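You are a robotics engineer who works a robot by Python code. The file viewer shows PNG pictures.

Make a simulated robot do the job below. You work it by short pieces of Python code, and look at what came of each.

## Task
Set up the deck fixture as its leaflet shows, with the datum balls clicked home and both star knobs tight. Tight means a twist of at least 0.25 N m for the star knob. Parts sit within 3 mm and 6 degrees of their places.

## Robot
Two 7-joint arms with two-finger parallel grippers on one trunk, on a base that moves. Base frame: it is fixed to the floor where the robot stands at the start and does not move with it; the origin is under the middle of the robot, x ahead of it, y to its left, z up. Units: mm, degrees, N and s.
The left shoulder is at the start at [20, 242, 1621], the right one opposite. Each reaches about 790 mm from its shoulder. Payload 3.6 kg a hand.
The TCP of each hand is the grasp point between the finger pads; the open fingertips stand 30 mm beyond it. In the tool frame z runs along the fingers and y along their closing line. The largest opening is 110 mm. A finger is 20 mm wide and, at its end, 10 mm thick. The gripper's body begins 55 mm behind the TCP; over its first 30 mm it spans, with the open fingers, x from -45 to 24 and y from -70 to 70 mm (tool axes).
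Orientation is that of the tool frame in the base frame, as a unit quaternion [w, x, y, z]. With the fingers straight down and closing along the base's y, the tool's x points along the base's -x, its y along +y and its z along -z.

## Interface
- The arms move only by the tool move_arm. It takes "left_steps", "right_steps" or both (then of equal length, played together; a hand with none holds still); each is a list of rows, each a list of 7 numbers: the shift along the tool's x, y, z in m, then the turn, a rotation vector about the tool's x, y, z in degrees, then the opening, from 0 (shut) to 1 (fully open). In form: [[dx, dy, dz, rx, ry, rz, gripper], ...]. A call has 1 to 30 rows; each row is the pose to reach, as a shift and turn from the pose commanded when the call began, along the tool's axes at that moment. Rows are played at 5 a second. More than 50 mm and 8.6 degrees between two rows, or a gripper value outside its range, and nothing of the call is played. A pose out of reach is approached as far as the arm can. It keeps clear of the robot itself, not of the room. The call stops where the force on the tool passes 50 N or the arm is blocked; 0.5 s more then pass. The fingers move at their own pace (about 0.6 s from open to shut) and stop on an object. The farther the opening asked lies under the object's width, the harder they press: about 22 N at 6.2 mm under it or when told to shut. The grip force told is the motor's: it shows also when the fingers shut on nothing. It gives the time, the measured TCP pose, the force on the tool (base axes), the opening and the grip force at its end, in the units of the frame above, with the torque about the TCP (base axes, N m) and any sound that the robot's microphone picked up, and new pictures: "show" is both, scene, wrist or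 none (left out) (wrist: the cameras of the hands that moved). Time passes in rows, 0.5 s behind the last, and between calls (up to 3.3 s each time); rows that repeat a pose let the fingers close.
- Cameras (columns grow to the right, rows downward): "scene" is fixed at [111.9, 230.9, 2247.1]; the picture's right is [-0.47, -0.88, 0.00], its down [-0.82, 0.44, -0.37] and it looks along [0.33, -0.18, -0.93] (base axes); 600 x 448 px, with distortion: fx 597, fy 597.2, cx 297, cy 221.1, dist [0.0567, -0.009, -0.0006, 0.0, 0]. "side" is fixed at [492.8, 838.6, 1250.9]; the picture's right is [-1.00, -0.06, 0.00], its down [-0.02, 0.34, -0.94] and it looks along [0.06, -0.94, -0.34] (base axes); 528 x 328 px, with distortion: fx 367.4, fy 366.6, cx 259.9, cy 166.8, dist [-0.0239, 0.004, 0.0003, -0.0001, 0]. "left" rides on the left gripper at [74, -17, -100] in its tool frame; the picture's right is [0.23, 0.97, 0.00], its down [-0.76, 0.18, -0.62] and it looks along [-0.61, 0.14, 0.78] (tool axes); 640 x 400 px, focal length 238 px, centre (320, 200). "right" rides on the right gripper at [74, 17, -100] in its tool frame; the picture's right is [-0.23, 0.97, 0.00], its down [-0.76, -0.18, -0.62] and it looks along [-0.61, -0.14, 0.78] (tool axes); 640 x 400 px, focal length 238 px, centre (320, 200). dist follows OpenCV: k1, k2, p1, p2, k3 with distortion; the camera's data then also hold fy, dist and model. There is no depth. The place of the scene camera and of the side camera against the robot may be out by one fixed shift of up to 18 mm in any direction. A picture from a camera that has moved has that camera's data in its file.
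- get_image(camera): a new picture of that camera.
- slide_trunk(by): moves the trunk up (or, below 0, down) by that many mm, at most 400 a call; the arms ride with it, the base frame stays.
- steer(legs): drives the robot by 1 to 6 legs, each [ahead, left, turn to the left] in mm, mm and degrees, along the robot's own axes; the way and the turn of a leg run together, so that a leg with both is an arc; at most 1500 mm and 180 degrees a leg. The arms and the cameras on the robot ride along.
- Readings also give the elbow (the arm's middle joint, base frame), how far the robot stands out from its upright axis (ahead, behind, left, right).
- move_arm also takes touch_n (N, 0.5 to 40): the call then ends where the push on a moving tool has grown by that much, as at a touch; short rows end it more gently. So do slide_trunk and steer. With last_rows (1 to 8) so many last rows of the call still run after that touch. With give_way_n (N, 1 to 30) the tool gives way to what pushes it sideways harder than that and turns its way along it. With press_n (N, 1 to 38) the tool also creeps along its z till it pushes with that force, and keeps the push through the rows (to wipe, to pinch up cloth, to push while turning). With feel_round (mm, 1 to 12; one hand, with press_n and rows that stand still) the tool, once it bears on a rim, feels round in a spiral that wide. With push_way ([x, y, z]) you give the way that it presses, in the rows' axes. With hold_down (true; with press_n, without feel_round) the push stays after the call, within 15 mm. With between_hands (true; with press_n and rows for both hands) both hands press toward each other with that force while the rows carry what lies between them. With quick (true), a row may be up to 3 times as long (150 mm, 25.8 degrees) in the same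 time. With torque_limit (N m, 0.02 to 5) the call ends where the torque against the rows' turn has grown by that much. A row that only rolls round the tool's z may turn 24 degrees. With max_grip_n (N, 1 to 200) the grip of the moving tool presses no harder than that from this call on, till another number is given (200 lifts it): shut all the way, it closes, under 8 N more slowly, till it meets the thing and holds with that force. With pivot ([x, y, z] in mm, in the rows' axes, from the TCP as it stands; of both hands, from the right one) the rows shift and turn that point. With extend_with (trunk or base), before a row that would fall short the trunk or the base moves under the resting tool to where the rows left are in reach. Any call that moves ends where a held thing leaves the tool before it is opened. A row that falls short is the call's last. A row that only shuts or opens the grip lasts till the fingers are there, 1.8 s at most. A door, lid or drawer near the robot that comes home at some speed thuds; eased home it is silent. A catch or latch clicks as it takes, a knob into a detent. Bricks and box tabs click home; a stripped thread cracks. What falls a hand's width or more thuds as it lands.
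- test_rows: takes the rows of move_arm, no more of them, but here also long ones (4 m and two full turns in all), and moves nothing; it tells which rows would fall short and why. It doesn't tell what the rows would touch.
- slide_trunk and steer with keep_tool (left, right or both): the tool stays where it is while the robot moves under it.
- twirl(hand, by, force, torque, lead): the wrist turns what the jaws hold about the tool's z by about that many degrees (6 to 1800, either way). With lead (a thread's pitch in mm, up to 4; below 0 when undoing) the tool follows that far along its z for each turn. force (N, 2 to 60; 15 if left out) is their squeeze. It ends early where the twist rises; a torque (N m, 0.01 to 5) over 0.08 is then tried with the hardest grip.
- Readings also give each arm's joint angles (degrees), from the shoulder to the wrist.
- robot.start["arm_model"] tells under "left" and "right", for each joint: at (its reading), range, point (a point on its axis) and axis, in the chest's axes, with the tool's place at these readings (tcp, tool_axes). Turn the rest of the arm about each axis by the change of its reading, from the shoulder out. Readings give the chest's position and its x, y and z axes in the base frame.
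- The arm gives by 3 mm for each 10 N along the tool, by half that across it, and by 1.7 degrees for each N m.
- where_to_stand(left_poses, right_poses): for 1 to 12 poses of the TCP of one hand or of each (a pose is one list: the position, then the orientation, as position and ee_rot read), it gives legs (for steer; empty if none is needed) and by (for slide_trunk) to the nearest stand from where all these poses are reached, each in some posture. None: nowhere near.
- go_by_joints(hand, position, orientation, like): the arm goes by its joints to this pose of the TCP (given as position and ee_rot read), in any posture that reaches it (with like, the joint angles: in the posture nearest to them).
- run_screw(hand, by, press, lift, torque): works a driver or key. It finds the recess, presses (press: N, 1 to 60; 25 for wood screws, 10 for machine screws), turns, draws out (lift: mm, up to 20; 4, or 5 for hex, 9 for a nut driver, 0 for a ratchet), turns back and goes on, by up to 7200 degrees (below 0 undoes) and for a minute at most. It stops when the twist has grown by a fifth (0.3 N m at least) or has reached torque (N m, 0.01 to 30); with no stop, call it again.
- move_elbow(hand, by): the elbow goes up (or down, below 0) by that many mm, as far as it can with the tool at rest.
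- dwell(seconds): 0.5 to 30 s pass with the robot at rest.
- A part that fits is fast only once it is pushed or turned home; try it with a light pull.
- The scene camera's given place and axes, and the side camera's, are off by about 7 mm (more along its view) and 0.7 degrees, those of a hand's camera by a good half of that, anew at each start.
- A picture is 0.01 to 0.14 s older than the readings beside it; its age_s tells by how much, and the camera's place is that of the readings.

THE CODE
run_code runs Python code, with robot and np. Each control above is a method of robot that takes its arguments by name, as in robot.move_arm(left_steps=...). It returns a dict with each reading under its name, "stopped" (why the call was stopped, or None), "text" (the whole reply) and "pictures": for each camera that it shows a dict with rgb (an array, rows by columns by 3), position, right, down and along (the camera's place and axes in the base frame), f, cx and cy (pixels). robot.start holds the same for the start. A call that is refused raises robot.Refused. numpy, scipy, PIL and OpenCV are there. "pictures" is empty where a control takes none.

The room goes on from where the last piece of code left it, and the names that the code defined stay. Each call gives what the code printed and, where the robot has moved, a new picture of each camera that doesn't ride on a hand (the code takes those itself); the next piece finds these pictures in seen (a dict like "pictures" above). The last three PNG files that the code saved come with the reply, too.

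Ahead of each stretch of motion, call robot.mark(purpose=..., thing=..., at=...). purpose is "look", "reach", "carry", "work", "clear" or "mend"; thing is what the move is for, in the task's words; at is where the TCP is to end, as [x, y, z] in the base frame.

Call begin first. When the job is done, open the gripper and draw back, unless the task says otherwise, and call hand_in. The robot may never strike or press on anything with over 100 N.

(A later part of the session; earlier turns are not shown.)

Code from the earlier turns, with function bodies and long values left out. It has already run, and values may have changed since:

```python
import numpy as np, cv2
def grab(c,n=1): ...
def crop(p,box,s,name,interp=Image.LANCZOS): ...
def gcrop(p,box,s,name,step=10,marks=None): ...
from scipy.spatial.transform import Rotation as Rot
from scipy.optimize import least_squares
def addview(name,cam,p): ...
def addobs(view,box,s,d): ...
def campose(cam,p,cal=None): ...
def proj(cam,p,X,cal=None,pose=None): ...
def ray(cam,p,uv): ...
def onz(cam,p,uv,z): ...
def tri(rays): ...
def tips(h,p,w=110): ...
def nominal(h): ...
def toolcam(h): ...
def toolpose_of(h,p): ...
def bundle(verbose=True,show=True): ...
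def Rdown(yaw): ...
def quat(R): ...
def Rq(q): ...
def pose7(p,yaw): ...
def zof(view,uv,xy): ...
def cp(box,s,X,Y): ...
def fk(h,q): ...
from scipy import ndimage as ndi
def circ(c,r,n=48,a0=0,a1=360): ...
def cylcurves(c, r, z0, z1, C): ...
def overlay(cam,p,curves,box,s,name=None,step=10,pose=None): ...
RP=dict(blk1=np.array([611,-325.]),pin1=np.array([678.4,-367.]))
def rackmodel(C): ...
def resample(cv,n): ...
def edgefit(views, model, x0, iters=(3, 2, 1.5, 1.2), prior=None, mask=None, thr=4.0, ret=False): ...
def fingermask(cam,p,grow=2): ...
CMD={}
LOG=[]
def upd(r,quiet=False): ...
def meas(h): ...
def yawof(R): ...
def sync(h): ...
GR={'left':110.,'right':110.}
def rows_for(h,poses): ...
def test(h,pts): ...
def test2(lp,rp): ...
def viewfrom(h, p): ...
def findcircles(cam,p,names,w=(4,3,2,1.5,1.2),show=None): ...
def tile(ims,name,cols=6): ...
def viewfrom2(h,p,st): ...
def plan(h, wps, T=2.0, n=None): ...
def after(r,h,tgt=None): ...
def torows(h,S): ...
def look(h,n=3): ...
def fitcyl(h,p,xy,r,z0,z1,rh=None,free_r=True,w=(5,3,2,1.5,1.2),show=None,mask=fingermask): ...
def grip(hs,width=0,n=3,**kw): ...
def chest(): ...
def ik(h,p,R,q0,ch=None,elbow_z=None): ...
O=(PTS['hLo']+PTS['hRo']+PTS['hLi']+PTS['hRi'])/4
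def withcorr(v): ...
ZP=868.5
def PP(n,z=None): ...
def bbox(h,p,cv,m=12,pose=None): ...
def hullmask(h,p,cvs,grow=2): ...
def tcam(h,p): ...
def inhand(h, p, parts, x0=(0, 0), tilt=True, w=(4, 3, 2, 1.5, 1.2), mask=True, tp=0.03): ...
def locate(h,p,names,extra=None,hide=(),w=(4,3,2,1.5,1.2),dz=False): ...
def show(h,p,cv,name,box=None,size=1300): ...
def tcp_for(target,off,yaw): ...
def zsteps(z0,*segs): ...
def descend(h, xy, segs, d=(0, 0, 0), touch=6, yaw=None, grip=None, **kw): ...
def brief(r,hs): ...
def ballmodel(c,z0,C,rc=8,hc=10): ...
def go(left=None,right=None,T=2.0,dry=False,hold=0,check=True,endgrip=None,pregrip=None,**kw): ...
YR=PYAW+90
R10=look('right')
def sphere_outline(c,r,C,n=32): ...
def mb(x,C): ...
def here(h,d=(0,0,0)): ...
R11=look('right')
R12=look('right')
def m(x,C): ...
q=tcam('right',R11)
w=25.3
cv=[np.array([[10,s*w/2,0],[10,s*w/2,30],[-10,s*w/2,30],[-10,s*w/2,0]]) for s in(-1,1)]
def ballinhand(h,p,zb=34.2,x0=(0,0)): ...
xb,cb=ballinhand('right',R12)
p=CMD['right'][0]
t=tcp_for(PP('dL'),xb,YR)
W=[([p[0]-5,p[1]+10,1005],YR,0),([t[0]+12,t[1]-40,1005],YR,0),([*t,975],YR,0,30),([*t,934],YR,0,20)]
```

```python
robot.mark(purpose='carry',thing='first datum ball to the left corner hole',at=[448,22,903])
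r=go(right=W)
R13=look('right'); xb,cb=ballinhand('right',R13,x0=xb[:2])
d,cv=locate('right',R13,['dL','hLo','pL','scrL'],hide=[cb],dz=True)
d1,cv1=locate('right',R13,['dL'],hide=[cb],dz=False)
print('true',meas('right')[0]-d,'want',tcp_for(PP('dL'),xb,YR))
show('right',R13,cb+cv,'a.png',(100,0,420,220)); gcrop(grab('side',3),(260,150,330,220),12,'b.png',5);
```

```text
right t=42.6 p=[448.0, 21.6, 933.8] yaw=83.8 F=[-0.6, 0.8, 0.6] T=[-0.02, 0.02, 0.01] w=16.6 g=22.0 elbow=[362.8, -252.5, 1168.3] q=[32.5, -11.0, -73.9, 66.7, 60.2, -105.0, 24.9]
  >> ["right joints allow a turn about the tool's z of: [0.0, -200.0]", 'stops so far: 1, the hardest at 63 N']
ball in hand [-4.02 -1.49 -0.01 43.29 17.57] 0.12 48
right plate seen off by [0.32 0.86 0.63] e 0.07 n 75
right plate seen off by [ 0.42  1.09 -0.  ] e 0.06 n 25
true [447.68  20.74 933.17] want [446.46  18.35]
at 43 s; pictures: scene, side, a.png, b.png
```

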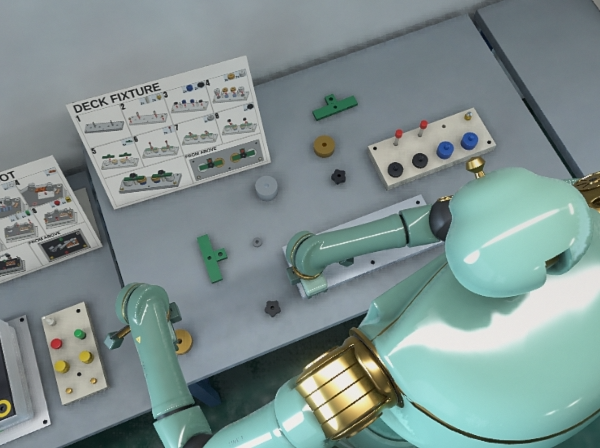

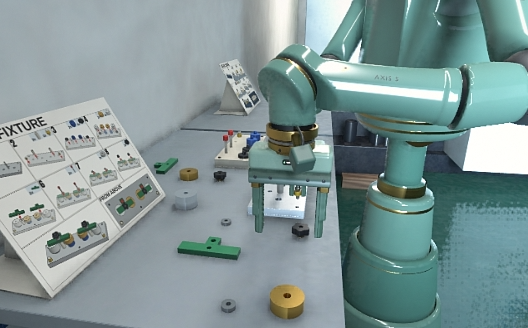

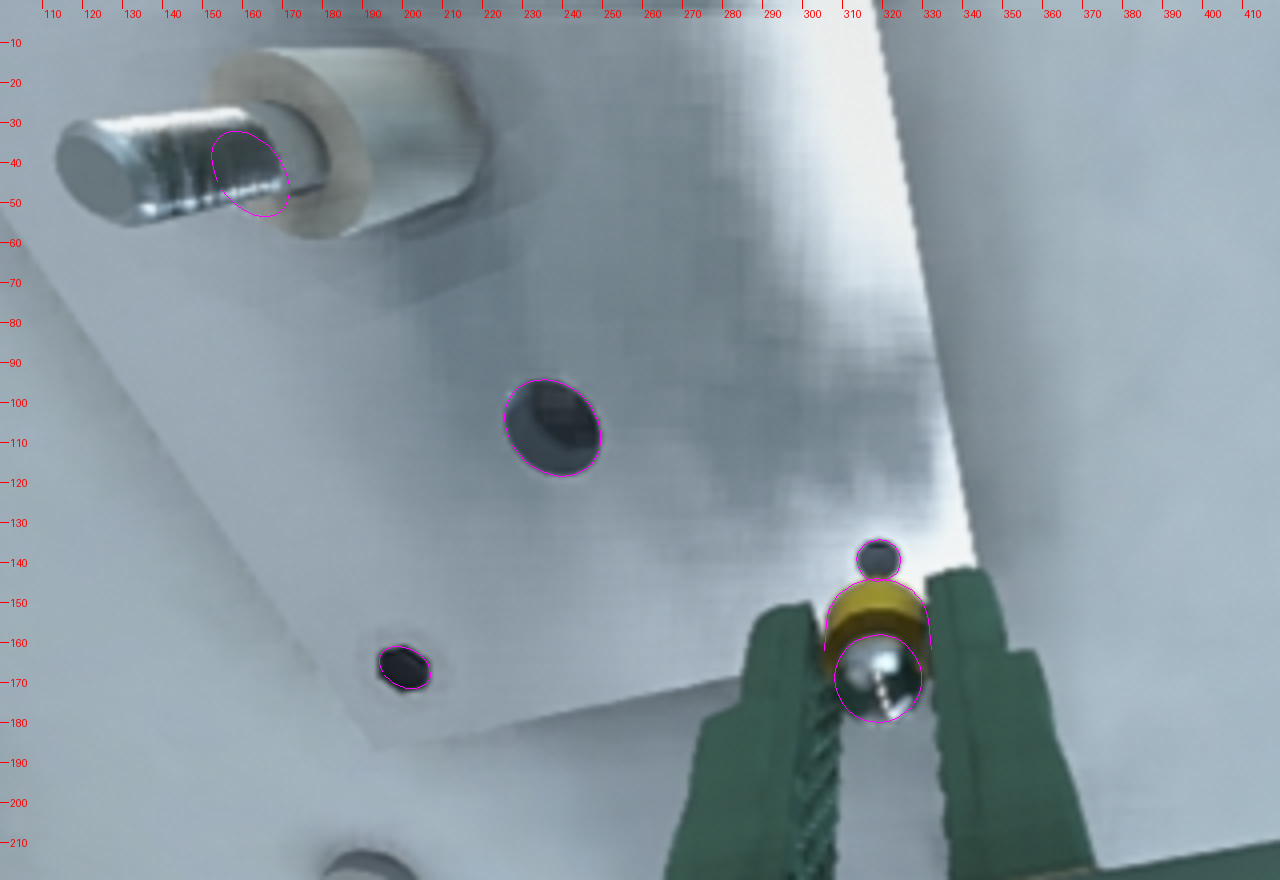

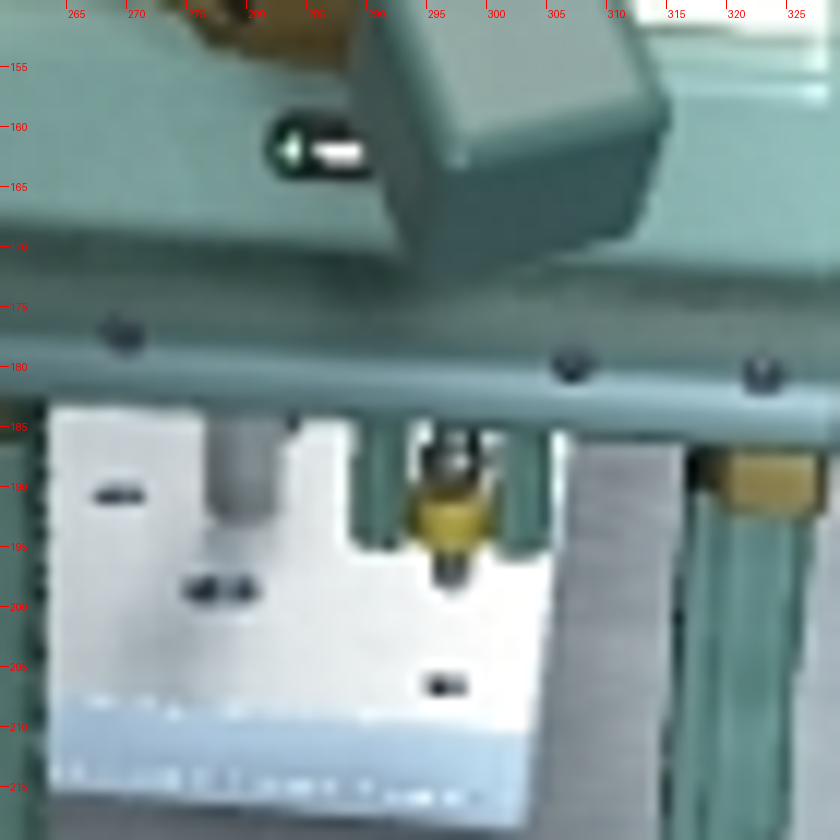

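```python
import inspect
def edgefit(views,model,x0,iters=(3,2,1.5,1.2),prior=None,mask=None,thr=4.,ret=False):
    x=np.array(x0,float); x00=x.copy(); G=[]
    for cam,p,pose in views:
        im=p['rgb'].astype(float); G.append([ndi.spline_filter(ndi.gaussian_filter(im[...,k],0.6)) for k in range(3)])
    MS=[mask(cam,p) if mask is not None else None for cam,p,pose in views]
    PS=[campose(cam,p) if pose is None else pose for cam,p,pose in views]
    def samples(x,cam,p,ps):
        P_=[];N_=[]
        for cv in model(x,ps[0]):
            cv=resample(cv,8); uv=proj(cam,p,cv,pose=ps); t=np.gradient(uv,axis=0); t/=np.linalg.norm(t,axis=1)[:,None]+1e-9
            P_.append(uv);N_.append(np.stack([-t[:,1],t[:,0]],1))
        return np.concatenate(P_),np.concatenate(N_)
    for w in iters:
        T=[]
        for (cam,p,pose),g,m,ps in zip(views,G,MS,PS):
            uv,n=samples(x,cam,p,ps); s=np.arange(-w-.25,w+.26,.25)
            pts=uv[:,None,:]+n[:,None,:]*s[None,:,None]
            prof=np.stack([ndi.map_coordinates(gk,[pts[...,1],pts[...,0]],order=3,mode='nearest',prefilter=False) for gk in g],-1)
            gr=np.linalg.norm(np.gradient(prof,.25,axis=1),axis=-1)/1.73
            k=np.argmax((gr*np.exp(-0.5*(s/(1.5*w))**2))[:,1:-1],1)+1; i=np.arange(len(k))
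            a,b,c=gr[i,k-1],gr[i,k],gr[i,k+1]; ok=(b>=a)&(b>=c)&(b>thr)
            off=s[k]+.25*np.clip(0.5*(a-c)/(a-2*b+c-1e-9),-1,1)
            H,W=g[0].shape; ok&=(uv[:,0]>1)&(uv[:,0]<W-2)&(uv[:,1]>1)&(uv[:,1]<H-2)
            if m is not None: ok&=~m[np.clip(uv[:,1].round().astype(int),0,H-1),np.clip(uv[:,0].round().astype(int),0,W-1)]
            T.append((uv+n*off[:,None],n,ok,np.sqrt(np.clip(b/15,0,1))))
        sc=max(0.4,w/4)
        def f(x,raw=False):
            res=[]
            for (cam,p,pose),(q,n,ok,wt),ps in zip(views,T,PS):
                uv,_=samples(x,cam,p,ps)
                if len(uv)!=len(q): res.append(np.full(ok.sum(),5.)); continue
                res.append((((uv-q)*n).sum(1)*wt)[ok])
            e=np.concatenate(res)
            if raw: return e
            e=np.sign(e)*sc*np.sqrt(np.log1p((e/sc)**2))
            return np.concatenate([e,0.5*(x-x00)/np.array(prior)]) if prior is not None else e
        x=least_squares(f,x).x
    r=f(x,True)
    return (x,np.median(abs(r)),len(r)) if ret else x
def ballinhand(h,p,zb=34.2,x0=(0,0)):
    q=tcam(h,p)
    def m(x,C):
        cv=cylcurves(x[:2],9,x[3],x[3]-10,C)[1:]+[sphere_outline([x[0],x[1],x[3]-16.3],7,C)]
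        return [c+np.stack([x[2]*(x[3]-c[:,2]),0*c[:,0],0*c[:,0]],1) for c in cv]
    x,e,k=edgefit([(h,q,None)],m,[*x0,0,zb],prior=[10,3,.01,.05],mask=lambda c,pp:fingermask(c,pp,1),ret=True,iters=(4,3,2,1.5,1.2))
    print('ball in hand',x,e.round(2),k); return x,[p['tcp']+c@p['Rt'].T for c in m(x,campose(h,q)[0])]
xb,cb=ballinhand('right',R13,34.3); xb2,_=ballinhand('right',R12,34.3)
d,cv=locate('right',R13,['dL','hLo','scrL'],hide=[cb],dz=True)
t=tcp_for(PP('dL'),xb,YR); print('true',meas('right')[0]-d,'want',t)
r=descend('right',t,[(917,8),(901.5,1.5)],d,touch=6)
R14=look('right'); d,cv=locate('right',R14,['hLo','scrL'],dz=True); print('true',meas('right')[0]-d)
xb,cb=ballinhand('right',R14,34.3)
show('right',R14,cb+cv,'a.png',(140,60,420,220)); gcrop(grab('side',3),(275,175,320,220),18,'b.png',5);
```

```text
ball in hand [-0.  -0.5 -0.  34.3] 0.11 36
ball in hand [ 0.06 -0.43  0.   34.3 ] 0.09 41
right plate seen off by [0.33 0.84 0.7 ] e 0.09 n 73
true [447.67  20.76 933.1 ] want [447.89  22.23]
right t=45.8 p=[447.6, 23.6, 907.8] yaw=83.8 F=[1.8, 2.5, -2.2] T=[0.15, -0.08, 0.04] w=16.6 g=22.2 elbow=[377.4, -245.9, 1180.4] q=[36.6, -11.8, -82.5, 59.4, 62.4, -93.7, 22.8]
  >> ["right joints allow a turn about the tool's z of: [10.0, -200.0]", 'stops so far: 1, the hardest at 63 N', "stopped in row 13 (right hand): the force on the tool changed by as much as was asked; the commanded pose now lies on the row's line, as far along as the tool got"]
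right plate seen off by [-0.14  1.    1.04] e 0.09 n 46
true [447.74  22.6  906.76]
ball in hand [ 0.08 -0.65 -0.   34.3 ] 0.13 39
at 46 s; pictures: scene, side, a.png, b.png
```

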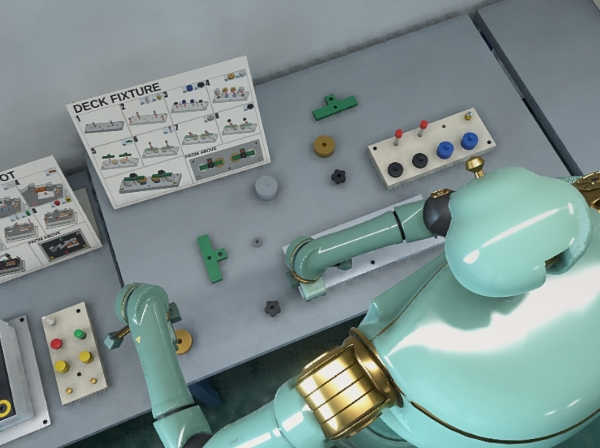

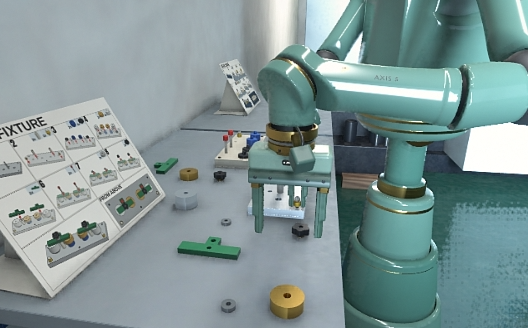

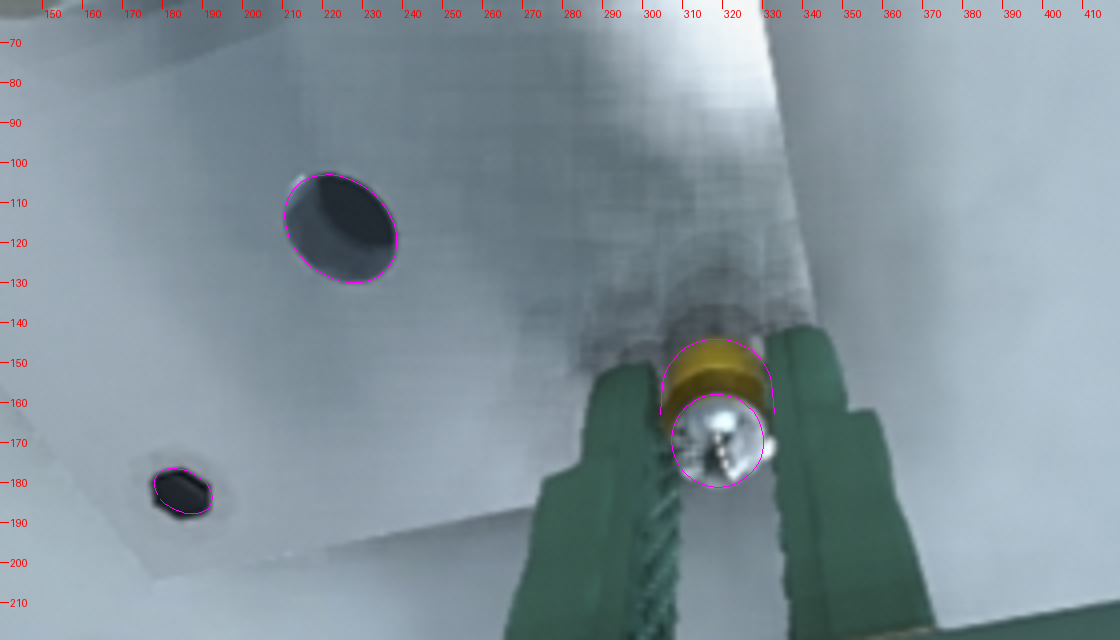

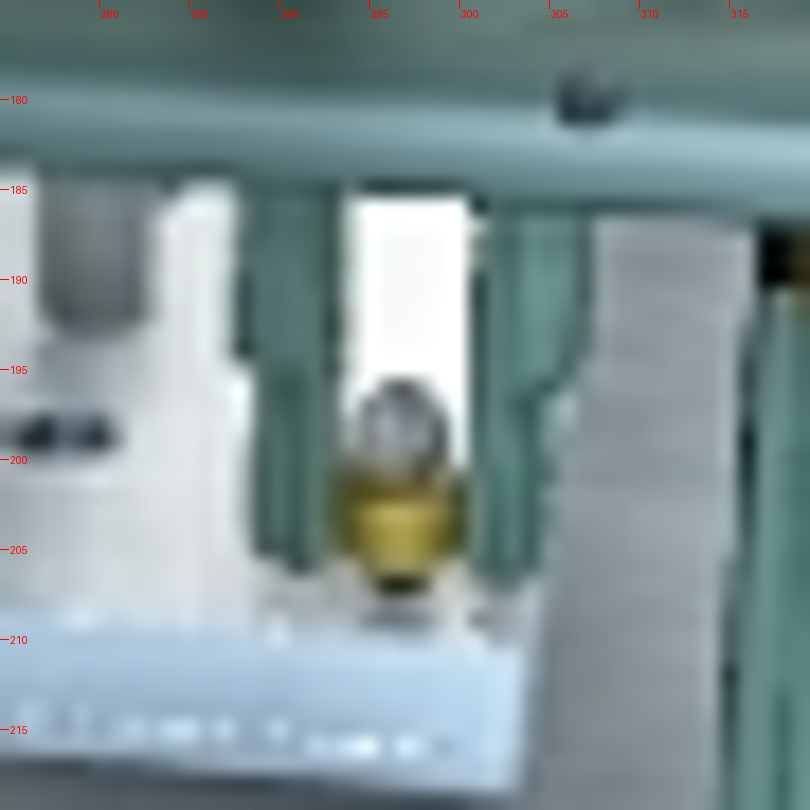

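```python
def press(h,n,rows=8,**kw):
    r=upd(robot.move_arm(**{h+'_steps':[[0,0,0,0,0,0,GR[h]/110]]*rows},press_n=n,**kw)); after(r,h); brief(r,[h]); return r
robot.mark(purpose='work',thing='press the first datum ball home',at=[448,22,903])
r=press('right',20,8)
R15=look('right'); d,cv=locate('right',R15,['hLo','scrL'],dz=True); print('true',meas('right')[0]-d)
zb=(meas('right')[0]-d)[2]-ZP
xb,cb=ballinhand('right',R15,zb)
show('right',R15,cb+cv,'a.png',(270,110,370,200)); gcrop(grab('side',3),(275,175,320,220),18,'b.png',5);
```

```text
right t=47.7 p=[447.5, 23.9, 902.0] yaw=83.8 F=[-1.0, -3.9, 16.4] T=[-0.07, 0.05, 0.0] w=16.6 g=22.0 elbow=[373.1, -241.3, 1177.1] q=[36.4, -12.7, -82.6, 57.0, 61.9, -92.3, 21.4]
  >> ['left_mean force: [-0.05, -0.02, -0.14]', 'right_mean force: [-0.07, -1.93, 15.16]', "right joints allow a turn about the tool's z of: [0.0, -190.0]", 'heard: snap', 'stops so far: 1, the hardest at 63 N']
right plate seen off by [-0.57  0.85  0.87] e 0.11 n 47
true [448.07  23.05 901.13]
ball in hand [ 0.91 -0.37 -0.   32.63] 0.14 49
at 48 s; pictures: scene, side, a.png, b.png
```

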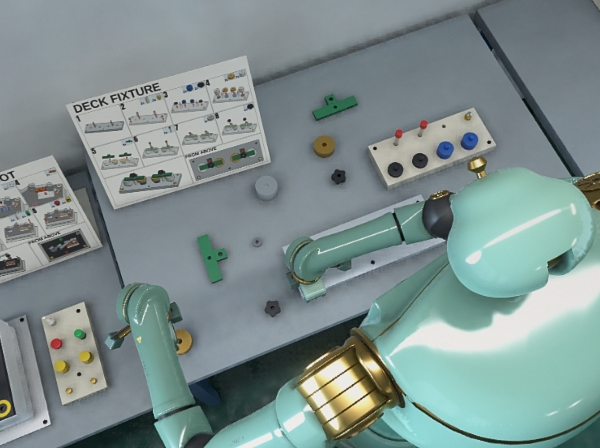

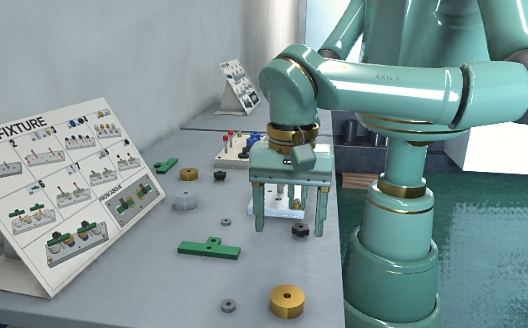

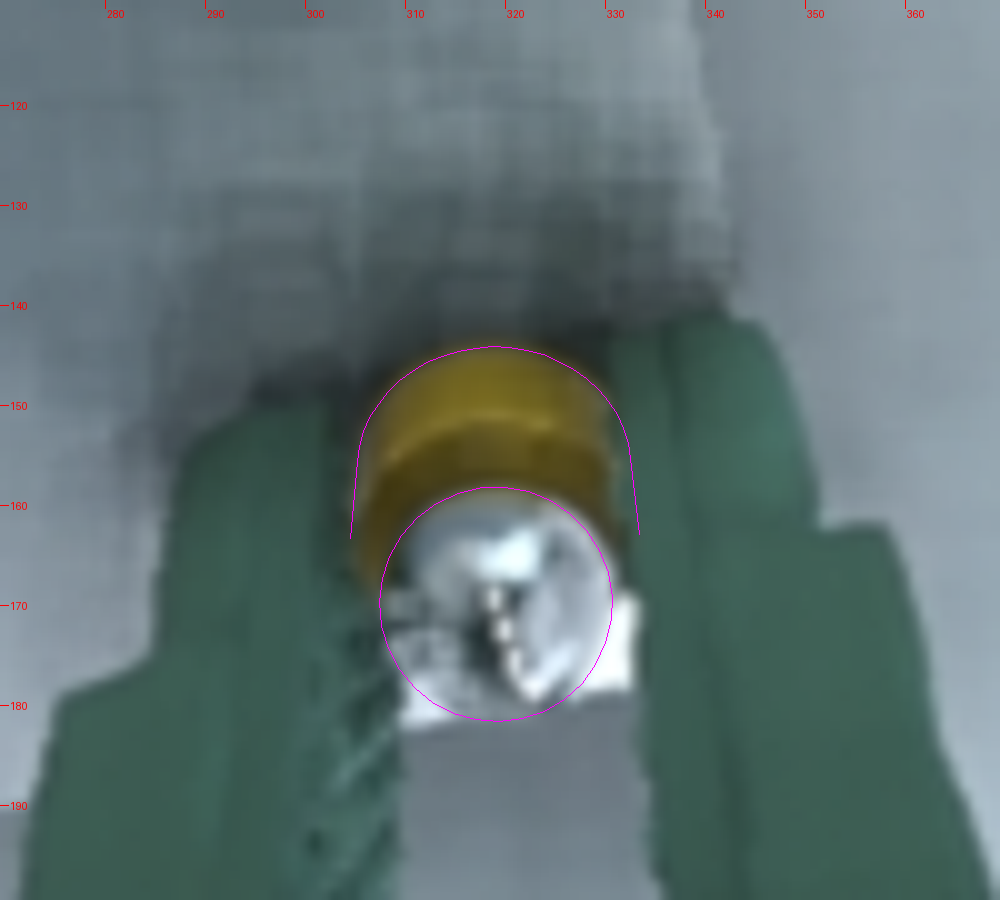

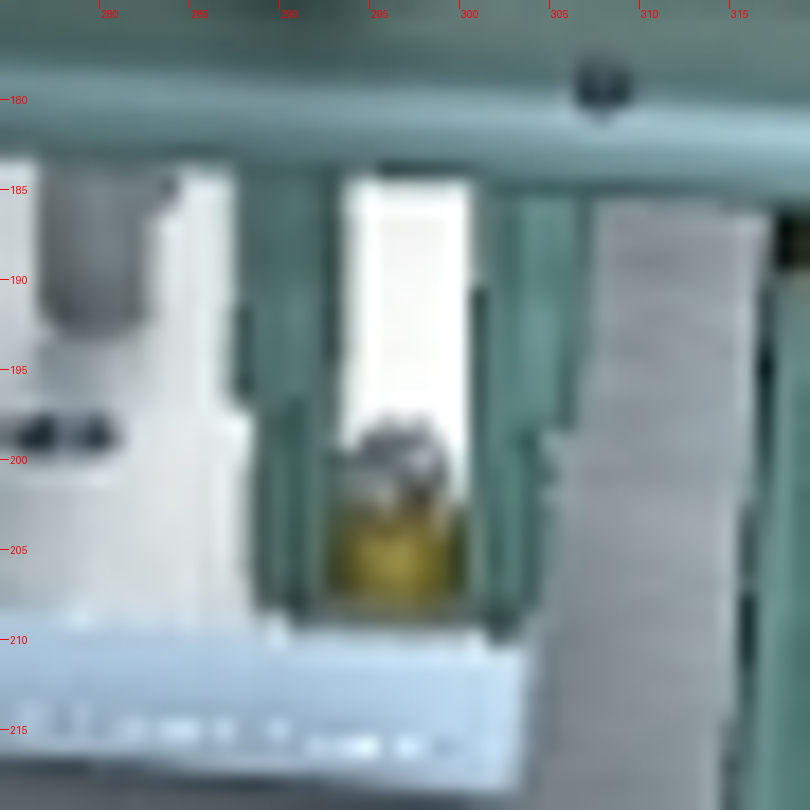

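```python
ZP=869.5; ZT=847.5; ZR=877.5; ZS=942.5; O[2]=ZP
r=upd(robot.move_arm(right_steps=[[0,0,-0.001,0,0,0,0],[0,0,-0.002,0,0,0,0],[0,0,-0.002,0,0,0,0]])); after(r,'right'); brief(r,['right'])
```

```text
right t=48.4 p=[447.5, 23.9, 902.0] yaw=83.8 F=[0.9, 0.0, 14.8] T=[-0.07, 0.07, 0.03] w=16.6 g=21.9 elbow=[375.8, -240.0, 1182.4] q=[37.3, -12.6, -84.2, 57.0, 63.1, -91.4, 21.9]
  >> ["right joints allow a turn about the tool's z of: [0.0, -200.0]", 'stops so far: 1, the hardest at 63 N']
at 48 s; pictures: scene, side
```

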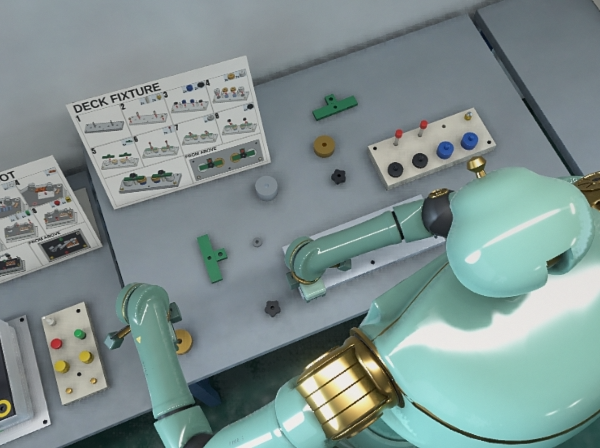

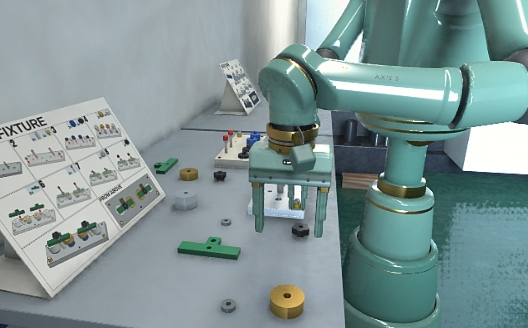

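```python
r=upd(robot.move_arm(right_steps=[[0,0,-0.0012*i,0,0,0,0] for i in range(1,11)],touch_n=18)); after(r,'right'); brief(r,['right'])
R16=look('right'); d,cv=locate('right',R16,['hLo','scrL'],dz=True); print('true',meas('right')[0]-d)
xb,cb=ballinhand('right',R16,32.7)
```

```text
right t=50.9 p=[448.1, 24.0, 908.6] yaw=83.7 F=[1.6, 2.6, -3.9] T=[0.11, -0.11, -0.04] w=16.6 g=21.9 elbow=[378.8, -246.7, 1182.8] q=[37.4, -11.7, -83.9, 59.5, 63.5, -93.0, 23.4]
  >> ["right joints allow a turn about the tool's z of: [30.0, -200.0]", 'stops so far: 1, the hardest at 63 N']
right plate seen off by [0.19 1.11 0.36] e 0.07 n 39
true [447.91  22.89 908.24]
ball in hand [ 0.76 -0.39 -0.   32.7 ] 0.14 38
at 51 s; pictures: scene, side
```

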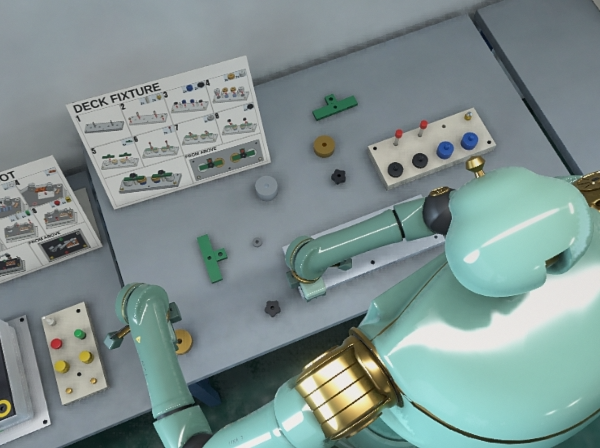

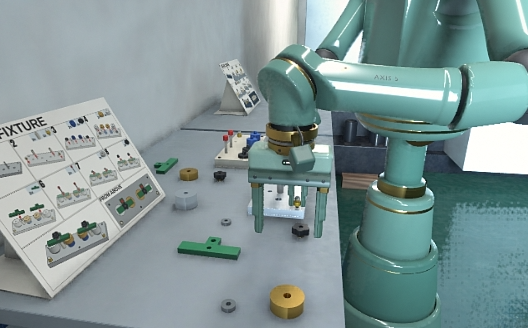

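```python
robot.mark(purpose='mend',thing='first datum ball, lift clear and press home again',at=[448,23,902])
def rel(h,pts,grip=None,**kw):
    R=CMD[h][1]; g=(GR[h] if grip is None else grip)/110
    r=upd(robot.move_arm(**{h+'_steps':[[*(R.T@np.array(p,float)/1000).tolist(),0,0,0,g] for p in pts]},**kw)); after(r,h); brief(r,[h]); return r
r=rel('right',[(0,0,3),(0.2,0.2,7),(0.3,0.4,10),(0.3,0.4,10),(0.3,0.4,7),(0.3,0.4,4),(0.3,0.4,2),(0.3,0.4,0.5)])
r=press('right',28,10)
R17=look('right'); d,cv=locate('right',R17,['hLo','scrL'],dz=True); print('true',meas('right')[0]-d)
xb,cb=ballinhand('right',R17,(meas('right')[0]-d)[2]-ZP)
```

```text
right t=52.7 p=[448.5, 23.5, 908.6] yaw=83.8 F=[0.5, 0.0, 3.0] T=[-0.03, 0.0, 0.0] w=16.6 g=21.7 elbow=[376.4, -246.4, 1181.8] q=[37.5, -12.0, -83.6, 59.3, 63.8, -93.7, 23.4]
  >> ["right joints allow a turn about the tool's z of: [20.0, -200.0]", 'heard: pop', 'stops so far: 1, the hardest at 63 N']
right t=54.9 p=[448.0, 24.1, 902.4] yaw=83.8 F=[-1.7, -7.5, 27.3] T=[-0.2, 0.18, -0.05] w=16.6 g=22.0 elbow=[375.3, -240.4, 1181.7] q=[37.1, -13.0, -83.7, 56.3, 62.8, -91.4, 21.4]
  >> ['left_mean force: [0.08, -0.07, -0.04]', 'right_mean force: [-1.65, -5.55, 20.88]', "right joints allow a turn about the tool's z of: [0.0, -190.0]", 'heard: snap', 'stops so far: 1, the hardest at 63 N']
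right plate seen off by [-0.08  1.08  0.12] e 0.10 n 41
true [448.08  23.02 902.28]
ball in hand [ 0.83 -0.41 -0.   32.77] 0.12 47
at 55 s; pictures: scene, side
```

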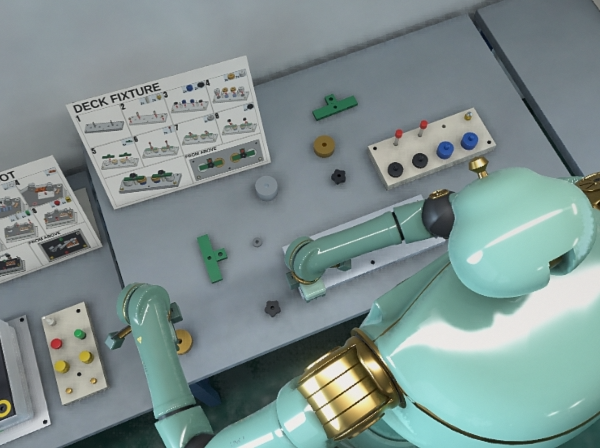

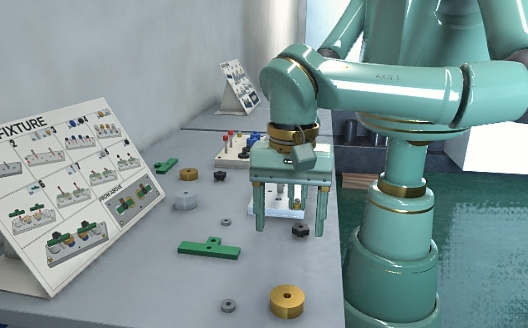

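```python
robot.mark(purpose='work',thing='light pull on the first datum ball',at=[448,23,903])
r=rel('right',[(0,0,2.5),(0,0,5),(0,0,7),(0,0,8.3),(0,0,8.3),(0,0,8.3)])
R18=look('right'); d,cv=locate('right',R18,['hLo','scrL'],dz=True); print('true',meas('right')[0]-d)
```

```text
right t=56.2 p=[448.0, 24.1, 902.4] yaw=83.8 F=[-0.5, -1.8, 3.7] T=[-0.04, 0.02, 0.01] w=16.6 g=22.1 elbow=[376.0, -242.7, 1184.4] q=[38.2, -12.4, -85.5, 57.4, 64.3, -91.1, 22.6]
  >> ['left_mean force: [-0.27, 0.01, -0.25]', 'right_mean force: [-0.93, -1.15, 3.73]', "right joints allow a turn about the tool's z of: [20.0, -200.0]", 'stops so far: 1, the hardest at 63 N']
right plate seen off by [-0.06  1.1   0.1 ] e 0.12 n 45
true [448.06  23.   902.3 ]
at 56 s; pictures: scene, side
```

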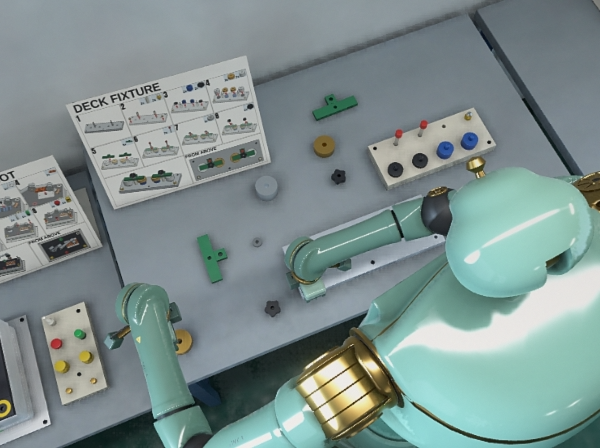

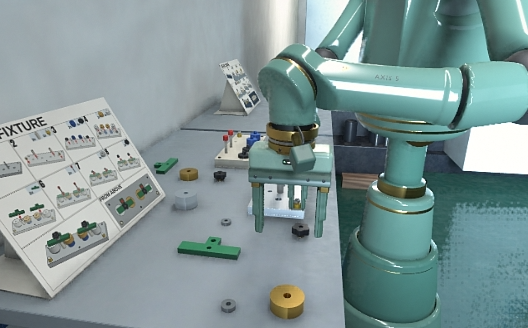

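```python
r=rel('right',[(0,0,1.1),(0,0,2.2),(0,0,2.2),(0,0,2.2)])
R18=look('right'); d,cv=locate('right',R18,['hLo','scrL'],dz=True); print('true',meas('right')[0]-d)
```

```text
right t=57.1 p=[448.0, 24.0, 902.4] yaw=83.7 F=[0.4, 1.5, -2.1] T=[0.07, -0.01, -0.01] w=16.6 g=21.8 elbow=[380.9, -244.2, 1186.2] q=[38.1, -12.1, -85.5, 57.9, 64.1, -91.1, 22.8]
  >> ['left_mean force: [-0.14, 0.1, -0.21]', 'right_mean force: [0.53, 1.81, -2.44]', "right joints allow a turn about the tool's z of: [20.0, -200.0]", 'stops so far: 1, the hardest at 63 N']
right plate seen off by [-0.14  1.02  0.07] e 0.11 n 50
true [448.14  22.98 902.33]
at 57 s; pictures: scene, side
```

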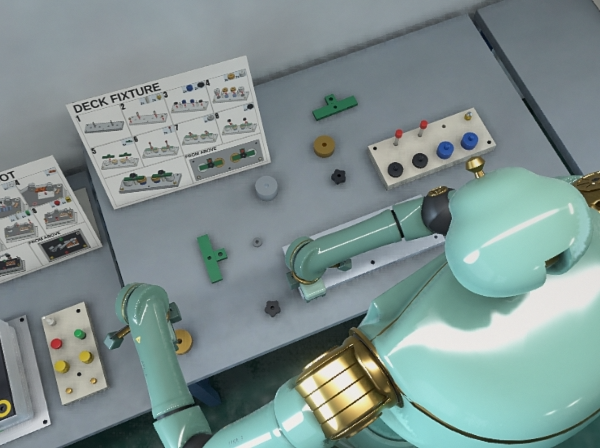

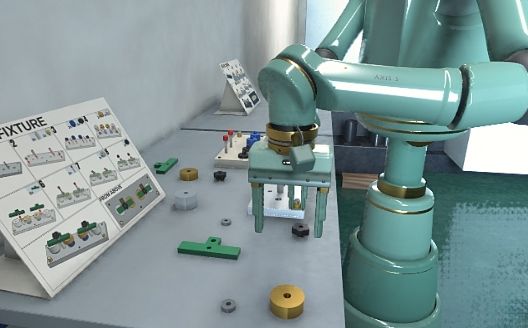

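```python
RP['ball2']=np.array([654.5,-574.3]); RP['blue1']=np.array([596.0,-462.5]); RP['blue2']=np.array([588.4,-532.5])
p=CMD['right'][0]
robot.mark(purpose='reach',thing='second datum ball',at=[654,-574,910])
r=go(right=[([p[0],p[1],950],YR,34,30),([p[0]+10,p[1]-25,1000],YR,34),([*RP['ball2'],1012],YR,34)],pregrip=34)
r=upd(robot.slide_trunk(by=-65)); after(r,'right'); after(r,'left'); brief(r,['left','right']); print(r['chest position'])
R19=look('right')
def fitball(h,p,xy,z0,name=None):
    m=lambda x,C: cylcurves(x[:2],9,z0,z0+10,C)[1:]+[sphere_outline([x[0],x[1],z0+16.3],7,C)]
    x,e,k=edgefit([(h,p,None)],m,xy,prior=[5,5],mask=fingermask,ret=True,iters=(5,4,3,2,1.5,1.2)); print('ball',x,e,k); cv=m(x,campose(h,p)[0])
    if name: show(h,p,cv,name)
    return x
b2=fitball('right',R19,RP['ball2'],ZR,'b.png'); crop(R19,(0,0,640,300),2.5,'a.png')
gcrop(grab('scene',3),(280,220,380,320),10,'c.png');
```

```text
right t=62.1 p=[655.9, -575.4, 1013.1] yaw=83.8 F=[1.3, 0.2, 0.2] T=[0.01, -0.01, 0.0] w=33.5 g=0.1 elbow=[378.5, -577.6, 1284.9] q=[44.9, 54.4, -53.5, 61.9, 95.7, -90.1, -50.3]
  >> ["right joints allow a turn about the tool's z of: [220.0, -120.0]", 'stops so far: 1, the hardest at 63 N']
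left t=63.4 p=[476.3, 346.4, 955.8] yaw=-96.3 F=[0.2, -0.1, -0.2] T=[0.01, 0.01, 0.06] w=76.2 g=0.1 elbow=[206.1, 411.3, 1225.8] q=[16.5, 66.4, -35.1, 101.0, 90.2, -91.6, -49.6]
right t=63.4 p=[657.5, -573.2, 947.7] yaw=83.8 F=[0.8, -0.3, 0.3] T=[0.03, 0.0, -0.02] w=33.5 g=0.1 elbow=[375.1, -576.0, 1204.9] q=[39.4, 52.8, -41.6, 64.3, 91.5, -95.3, -49.1]
  >> ['stops so far: 1, the hardest at 63 N']
[172.5, -113.2, 1353.9]
ball [ 654.76 -574.65] 0.10956972669090705 53
at 63 s; pictures: scene, side, b.png, a.png, c.png
```

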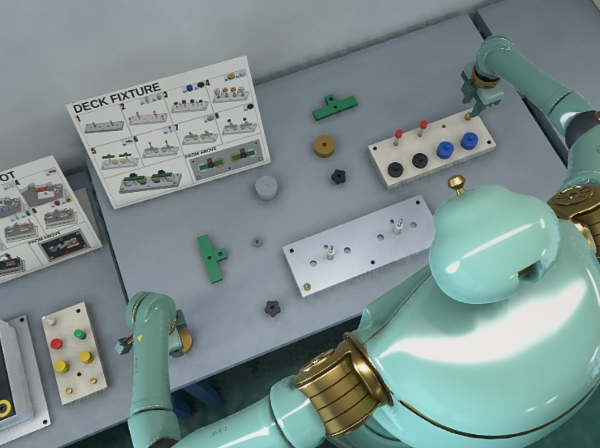

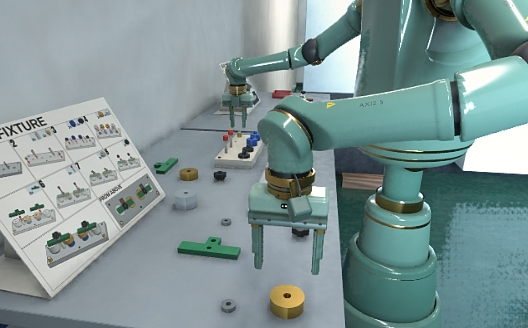

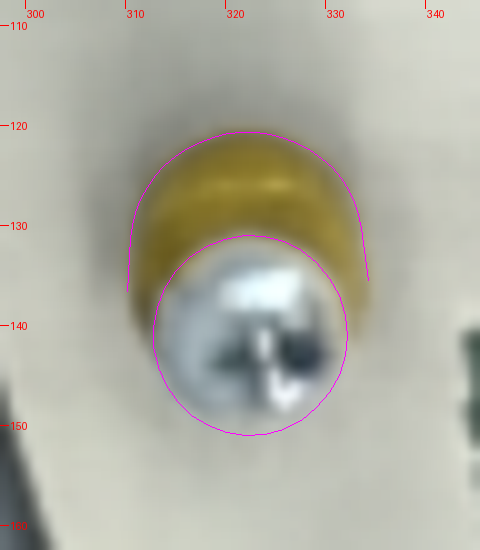

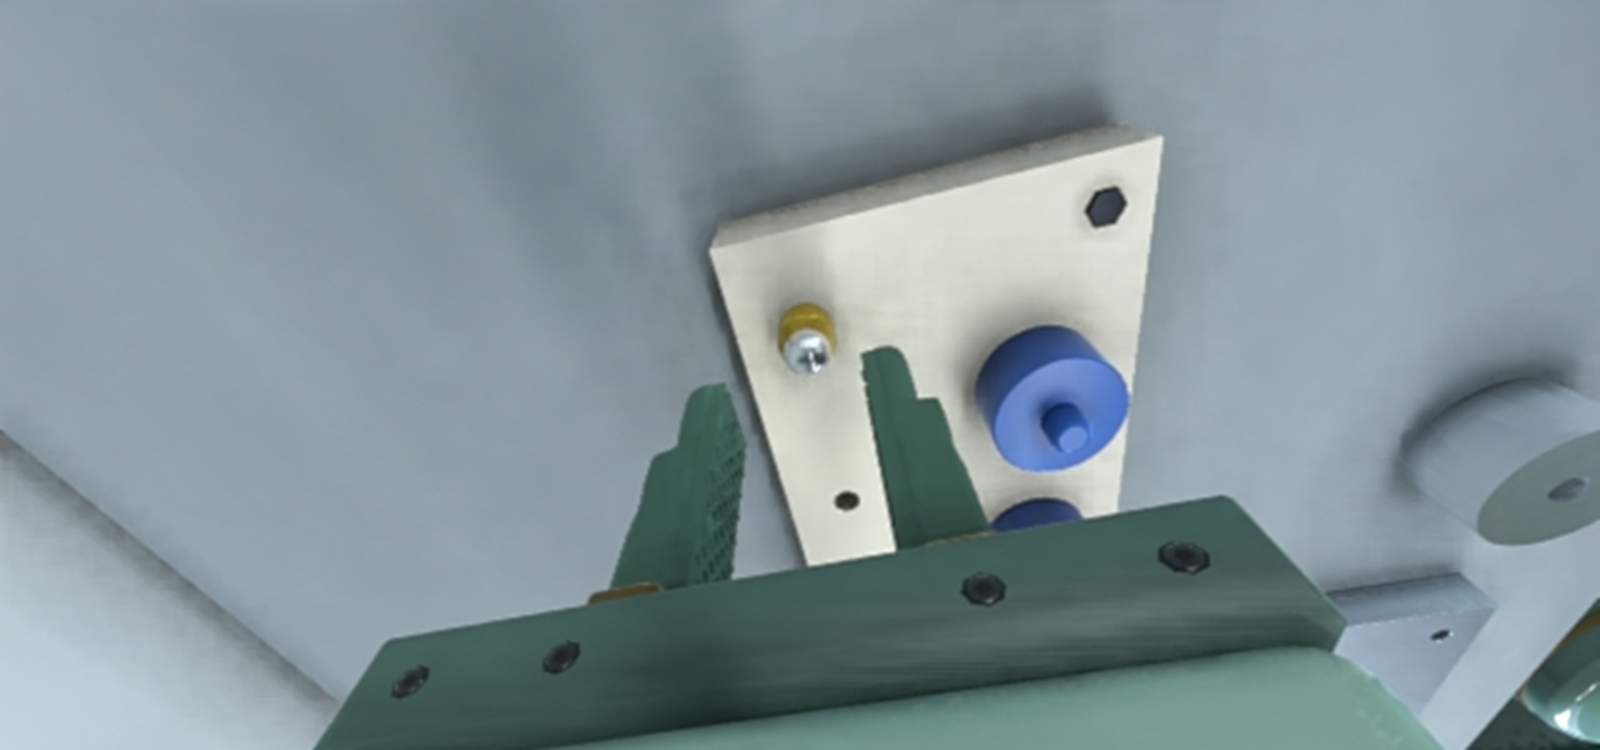

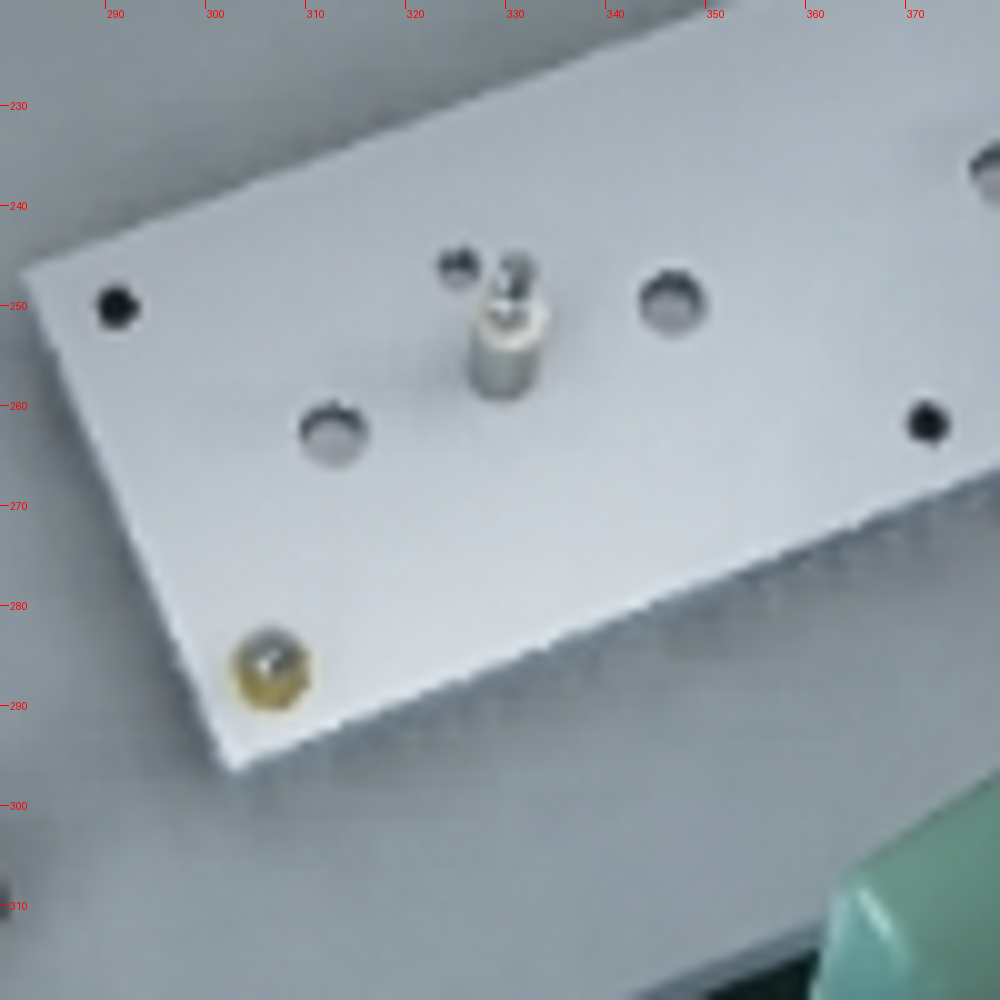

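```python
def pick(h,xy,z,yaw=None,opening=None,d=(0,0,0),expect=None,**kw):
    z0=meas(h)[0][2]-d[2]
    r=descend(h,xy,[(z0-8,8),(z+4,20),(z,2)],d,touch=8,yaw=yaw,grip=opening)
    if r['stopped']: raise Exception('touched on the way down')
    r=grip(h,0,2,**kw)
    if expect and not (expect-4<r[h+'_width']<expect+1.5): raise Exception('unexpected width')
    return r
r=pick('right',b2,911,YR,30,expect=18)
zb=meas('right')[0][2]-ZR; R20=look('right'); xb,cb=ballinhand('right',R20,zb)
p=CMD['right'][0]; t=tcp_for(PP('dR'),xb,YR)
robot.mark(purpose='carry',thing='second datum ball to the right corner hole',at=[411,-320,903])
r=go(right=[([p[0],p[1],935],YR,0,15),([p[0]-15,p[1]+15,975],YR,0),([t[0]+15,t[1]-15,975],YR,0),([*t,955],YR,0,30),([*t,935],YR,0,20)])
R21=look('right'); xb,cb=ballinhand('right',R21,zb)
d,cv=locate('right',R21,['dR','hRo','scrR','pR'],hide=[cb],dz=True)
d1,cv1=locate('right',R21,['dR'],hide=[cb],dz=False)
print('true',meas('right')[0]-d,'want',tcp_for(PP('dR'),xb,YR))
show('right',R21,cb+cv,'a.png',(140,40,420,240));
```

```text
right t=65.6 p=[654.0, -576.1, 911.9] yaw=83.8 F=[-0.7, -0.2, -0.1] T=[-0.03, 0.02, -0.03] w=29.9 g=0.1 elbow=[376.1, -564.1, 1188.8] q=[38.0, 49.5, -41.9, 58.0, 87.8, -89.5, -54.4]
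  >> ["right joints allow a turn about the tool's z of: [220.0, -110.0]", 'stops so far: 1, the hardest at 63 N']
right t=66.3 p=[654.4, -576.0, 912.4] yaw=83.8 F=[-0.2, -0.9, 0.4] T=[0.01, 0.02, 0.03] w=16.2 g=22.3 elbow=[376.1, -564.1, 1188.8] q=[38.1, 49.5, -41.9, 58.0, 87.8, -89.6, -54.4]
  >> ['left_mean force: [0.19, 0.23, -0.12]', 'right_mean force: [0.22, 0.14, 0.03]', "right joints allow a turn about the tool's z of: [220.0, -110.0]", 'stops so far: 1, the hardest at 63 N']
ball in hand [-0.96 -0.05  0.   34.9 ] 0.17 41
right t=69.4 p=[409.8, -321.3, 936.0] yaw=83.7 F=[0.5, -0.4, -1.1] T=[-0.01, 0.0, 0.01] w=16.2 g=22.0 elbow=[300.9, -585.1, 1162.3] q=[17.0, 54.8, -60.2, 131.2, 71.0, -105.1, 20.7]
  >> ["right joints allow a turn about the tool's z of: [190.0, -200.0]", 'stops so far: 1, the hardest at 63 N']
ball in hand [-1.11 -0.31  0.01 34.9 ] 0.22 34
right plate seen off by [ 0.2  -0.23  0.  ] e 0.15 n 66
right plate seen off by [ 0.15 -0.36 -0.  ] e 0.13 n 24
true [ 409.6  -321.07  936.  ] want [ 410.57 -320.85]
at 69 s; pictures: scene, side, a.png
```

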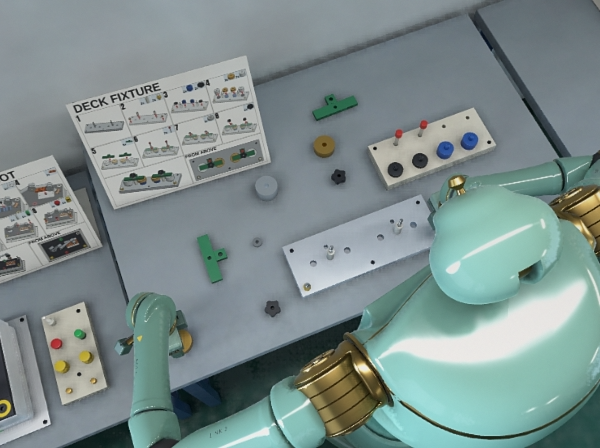

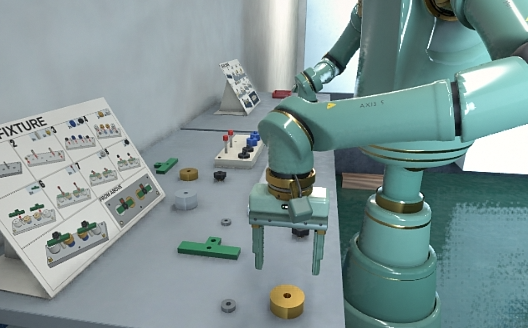

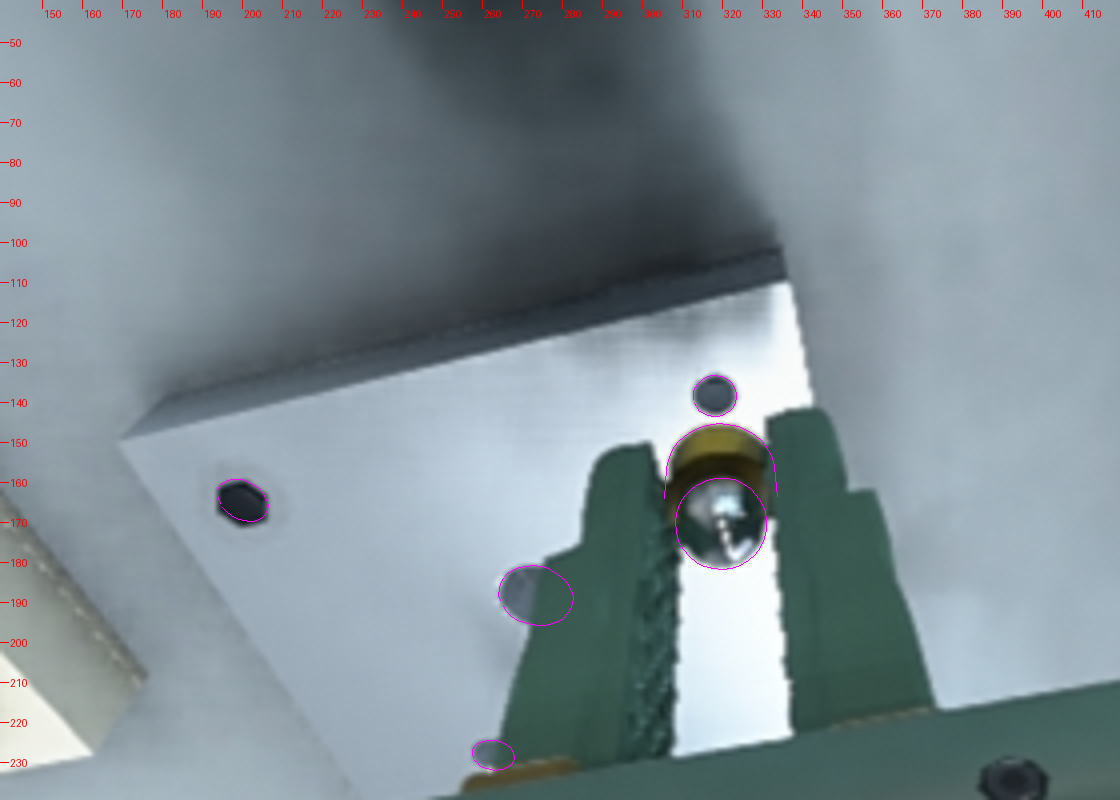

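```python
t=tcp_for(PP('dR'),[-1.0,-0.35],YR)
r=descend('right',t,[(918,9),(909.5,1.5)],d,touch=7)
zt=meas('right')[0][2]-zb-ZP; print('collar over plate',zt)
if zt<7.5:
    robot.mark(purpose='work',thing='press the second datum ball home and try it',at=[411,-321,904])
    r=press('right',20,8)
    R22=look('right'); d,cv=locate('right',R22,['hRo','scrR'],dz=True); print('true',meas('right')[0]-d, 'collar over plate',(meas('right')[0]-d)[2]-zb-ZP)
    xb,cb=ballinhand('right',R22,zb); show('right',R22,cb+cv,'a.png',(140,80,400,240))
```

```text
right t=71.6 p=[410.5, -320.8, 910.9] yaw=83.7 F=[-0.4, -0.6, 3.8] T=[-0.02, 0.05, 0.02] w=16.2 g=21.7 elbow=[292.6, -578.4, 1155.0] q=[15.4, 53.1, -60.9, 126.7, 66.7, -100.7, 17.0]
  >> ["right joints allow a turn about the tool's z of: [200.0, -200.0]", 'stops so far: 1, the hardest at 63 N']
collar over plate 6.5
right t=73.5 p=[410.3, -319.2, 902.5] yaw=83.7 F=[-3.6, -1.7, 16.7] T=[-0.05, 0.12, 0.03] w=16.8 g=22.0 elbow=[295.0, -577.2, 1151.7] q=[14.9, 52.6, -61.1, 125.1, 65.4, -99.2, 15.6]
  >> ['left_mean force: [0.06, 0.11, 0.04]', 'right_mean force: [-2.23, -1.78, 12.35]', "right joints allow a turn about the tool's z of: [200.0, -200.0]", 'heard: snap', 'stops so far: 1, the hardest at 63 N']
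right plate seen off by [-0.3   1.43 -0.21] e 0.20 n 29
true [ 410.6  -320.63  902.71] collar over plate -1.6907058469605545
ball in hand [-1.54 -0.36 -0.   34.9 ] 0.13 36
at 73 s; pictures: scene, side, a.png
```

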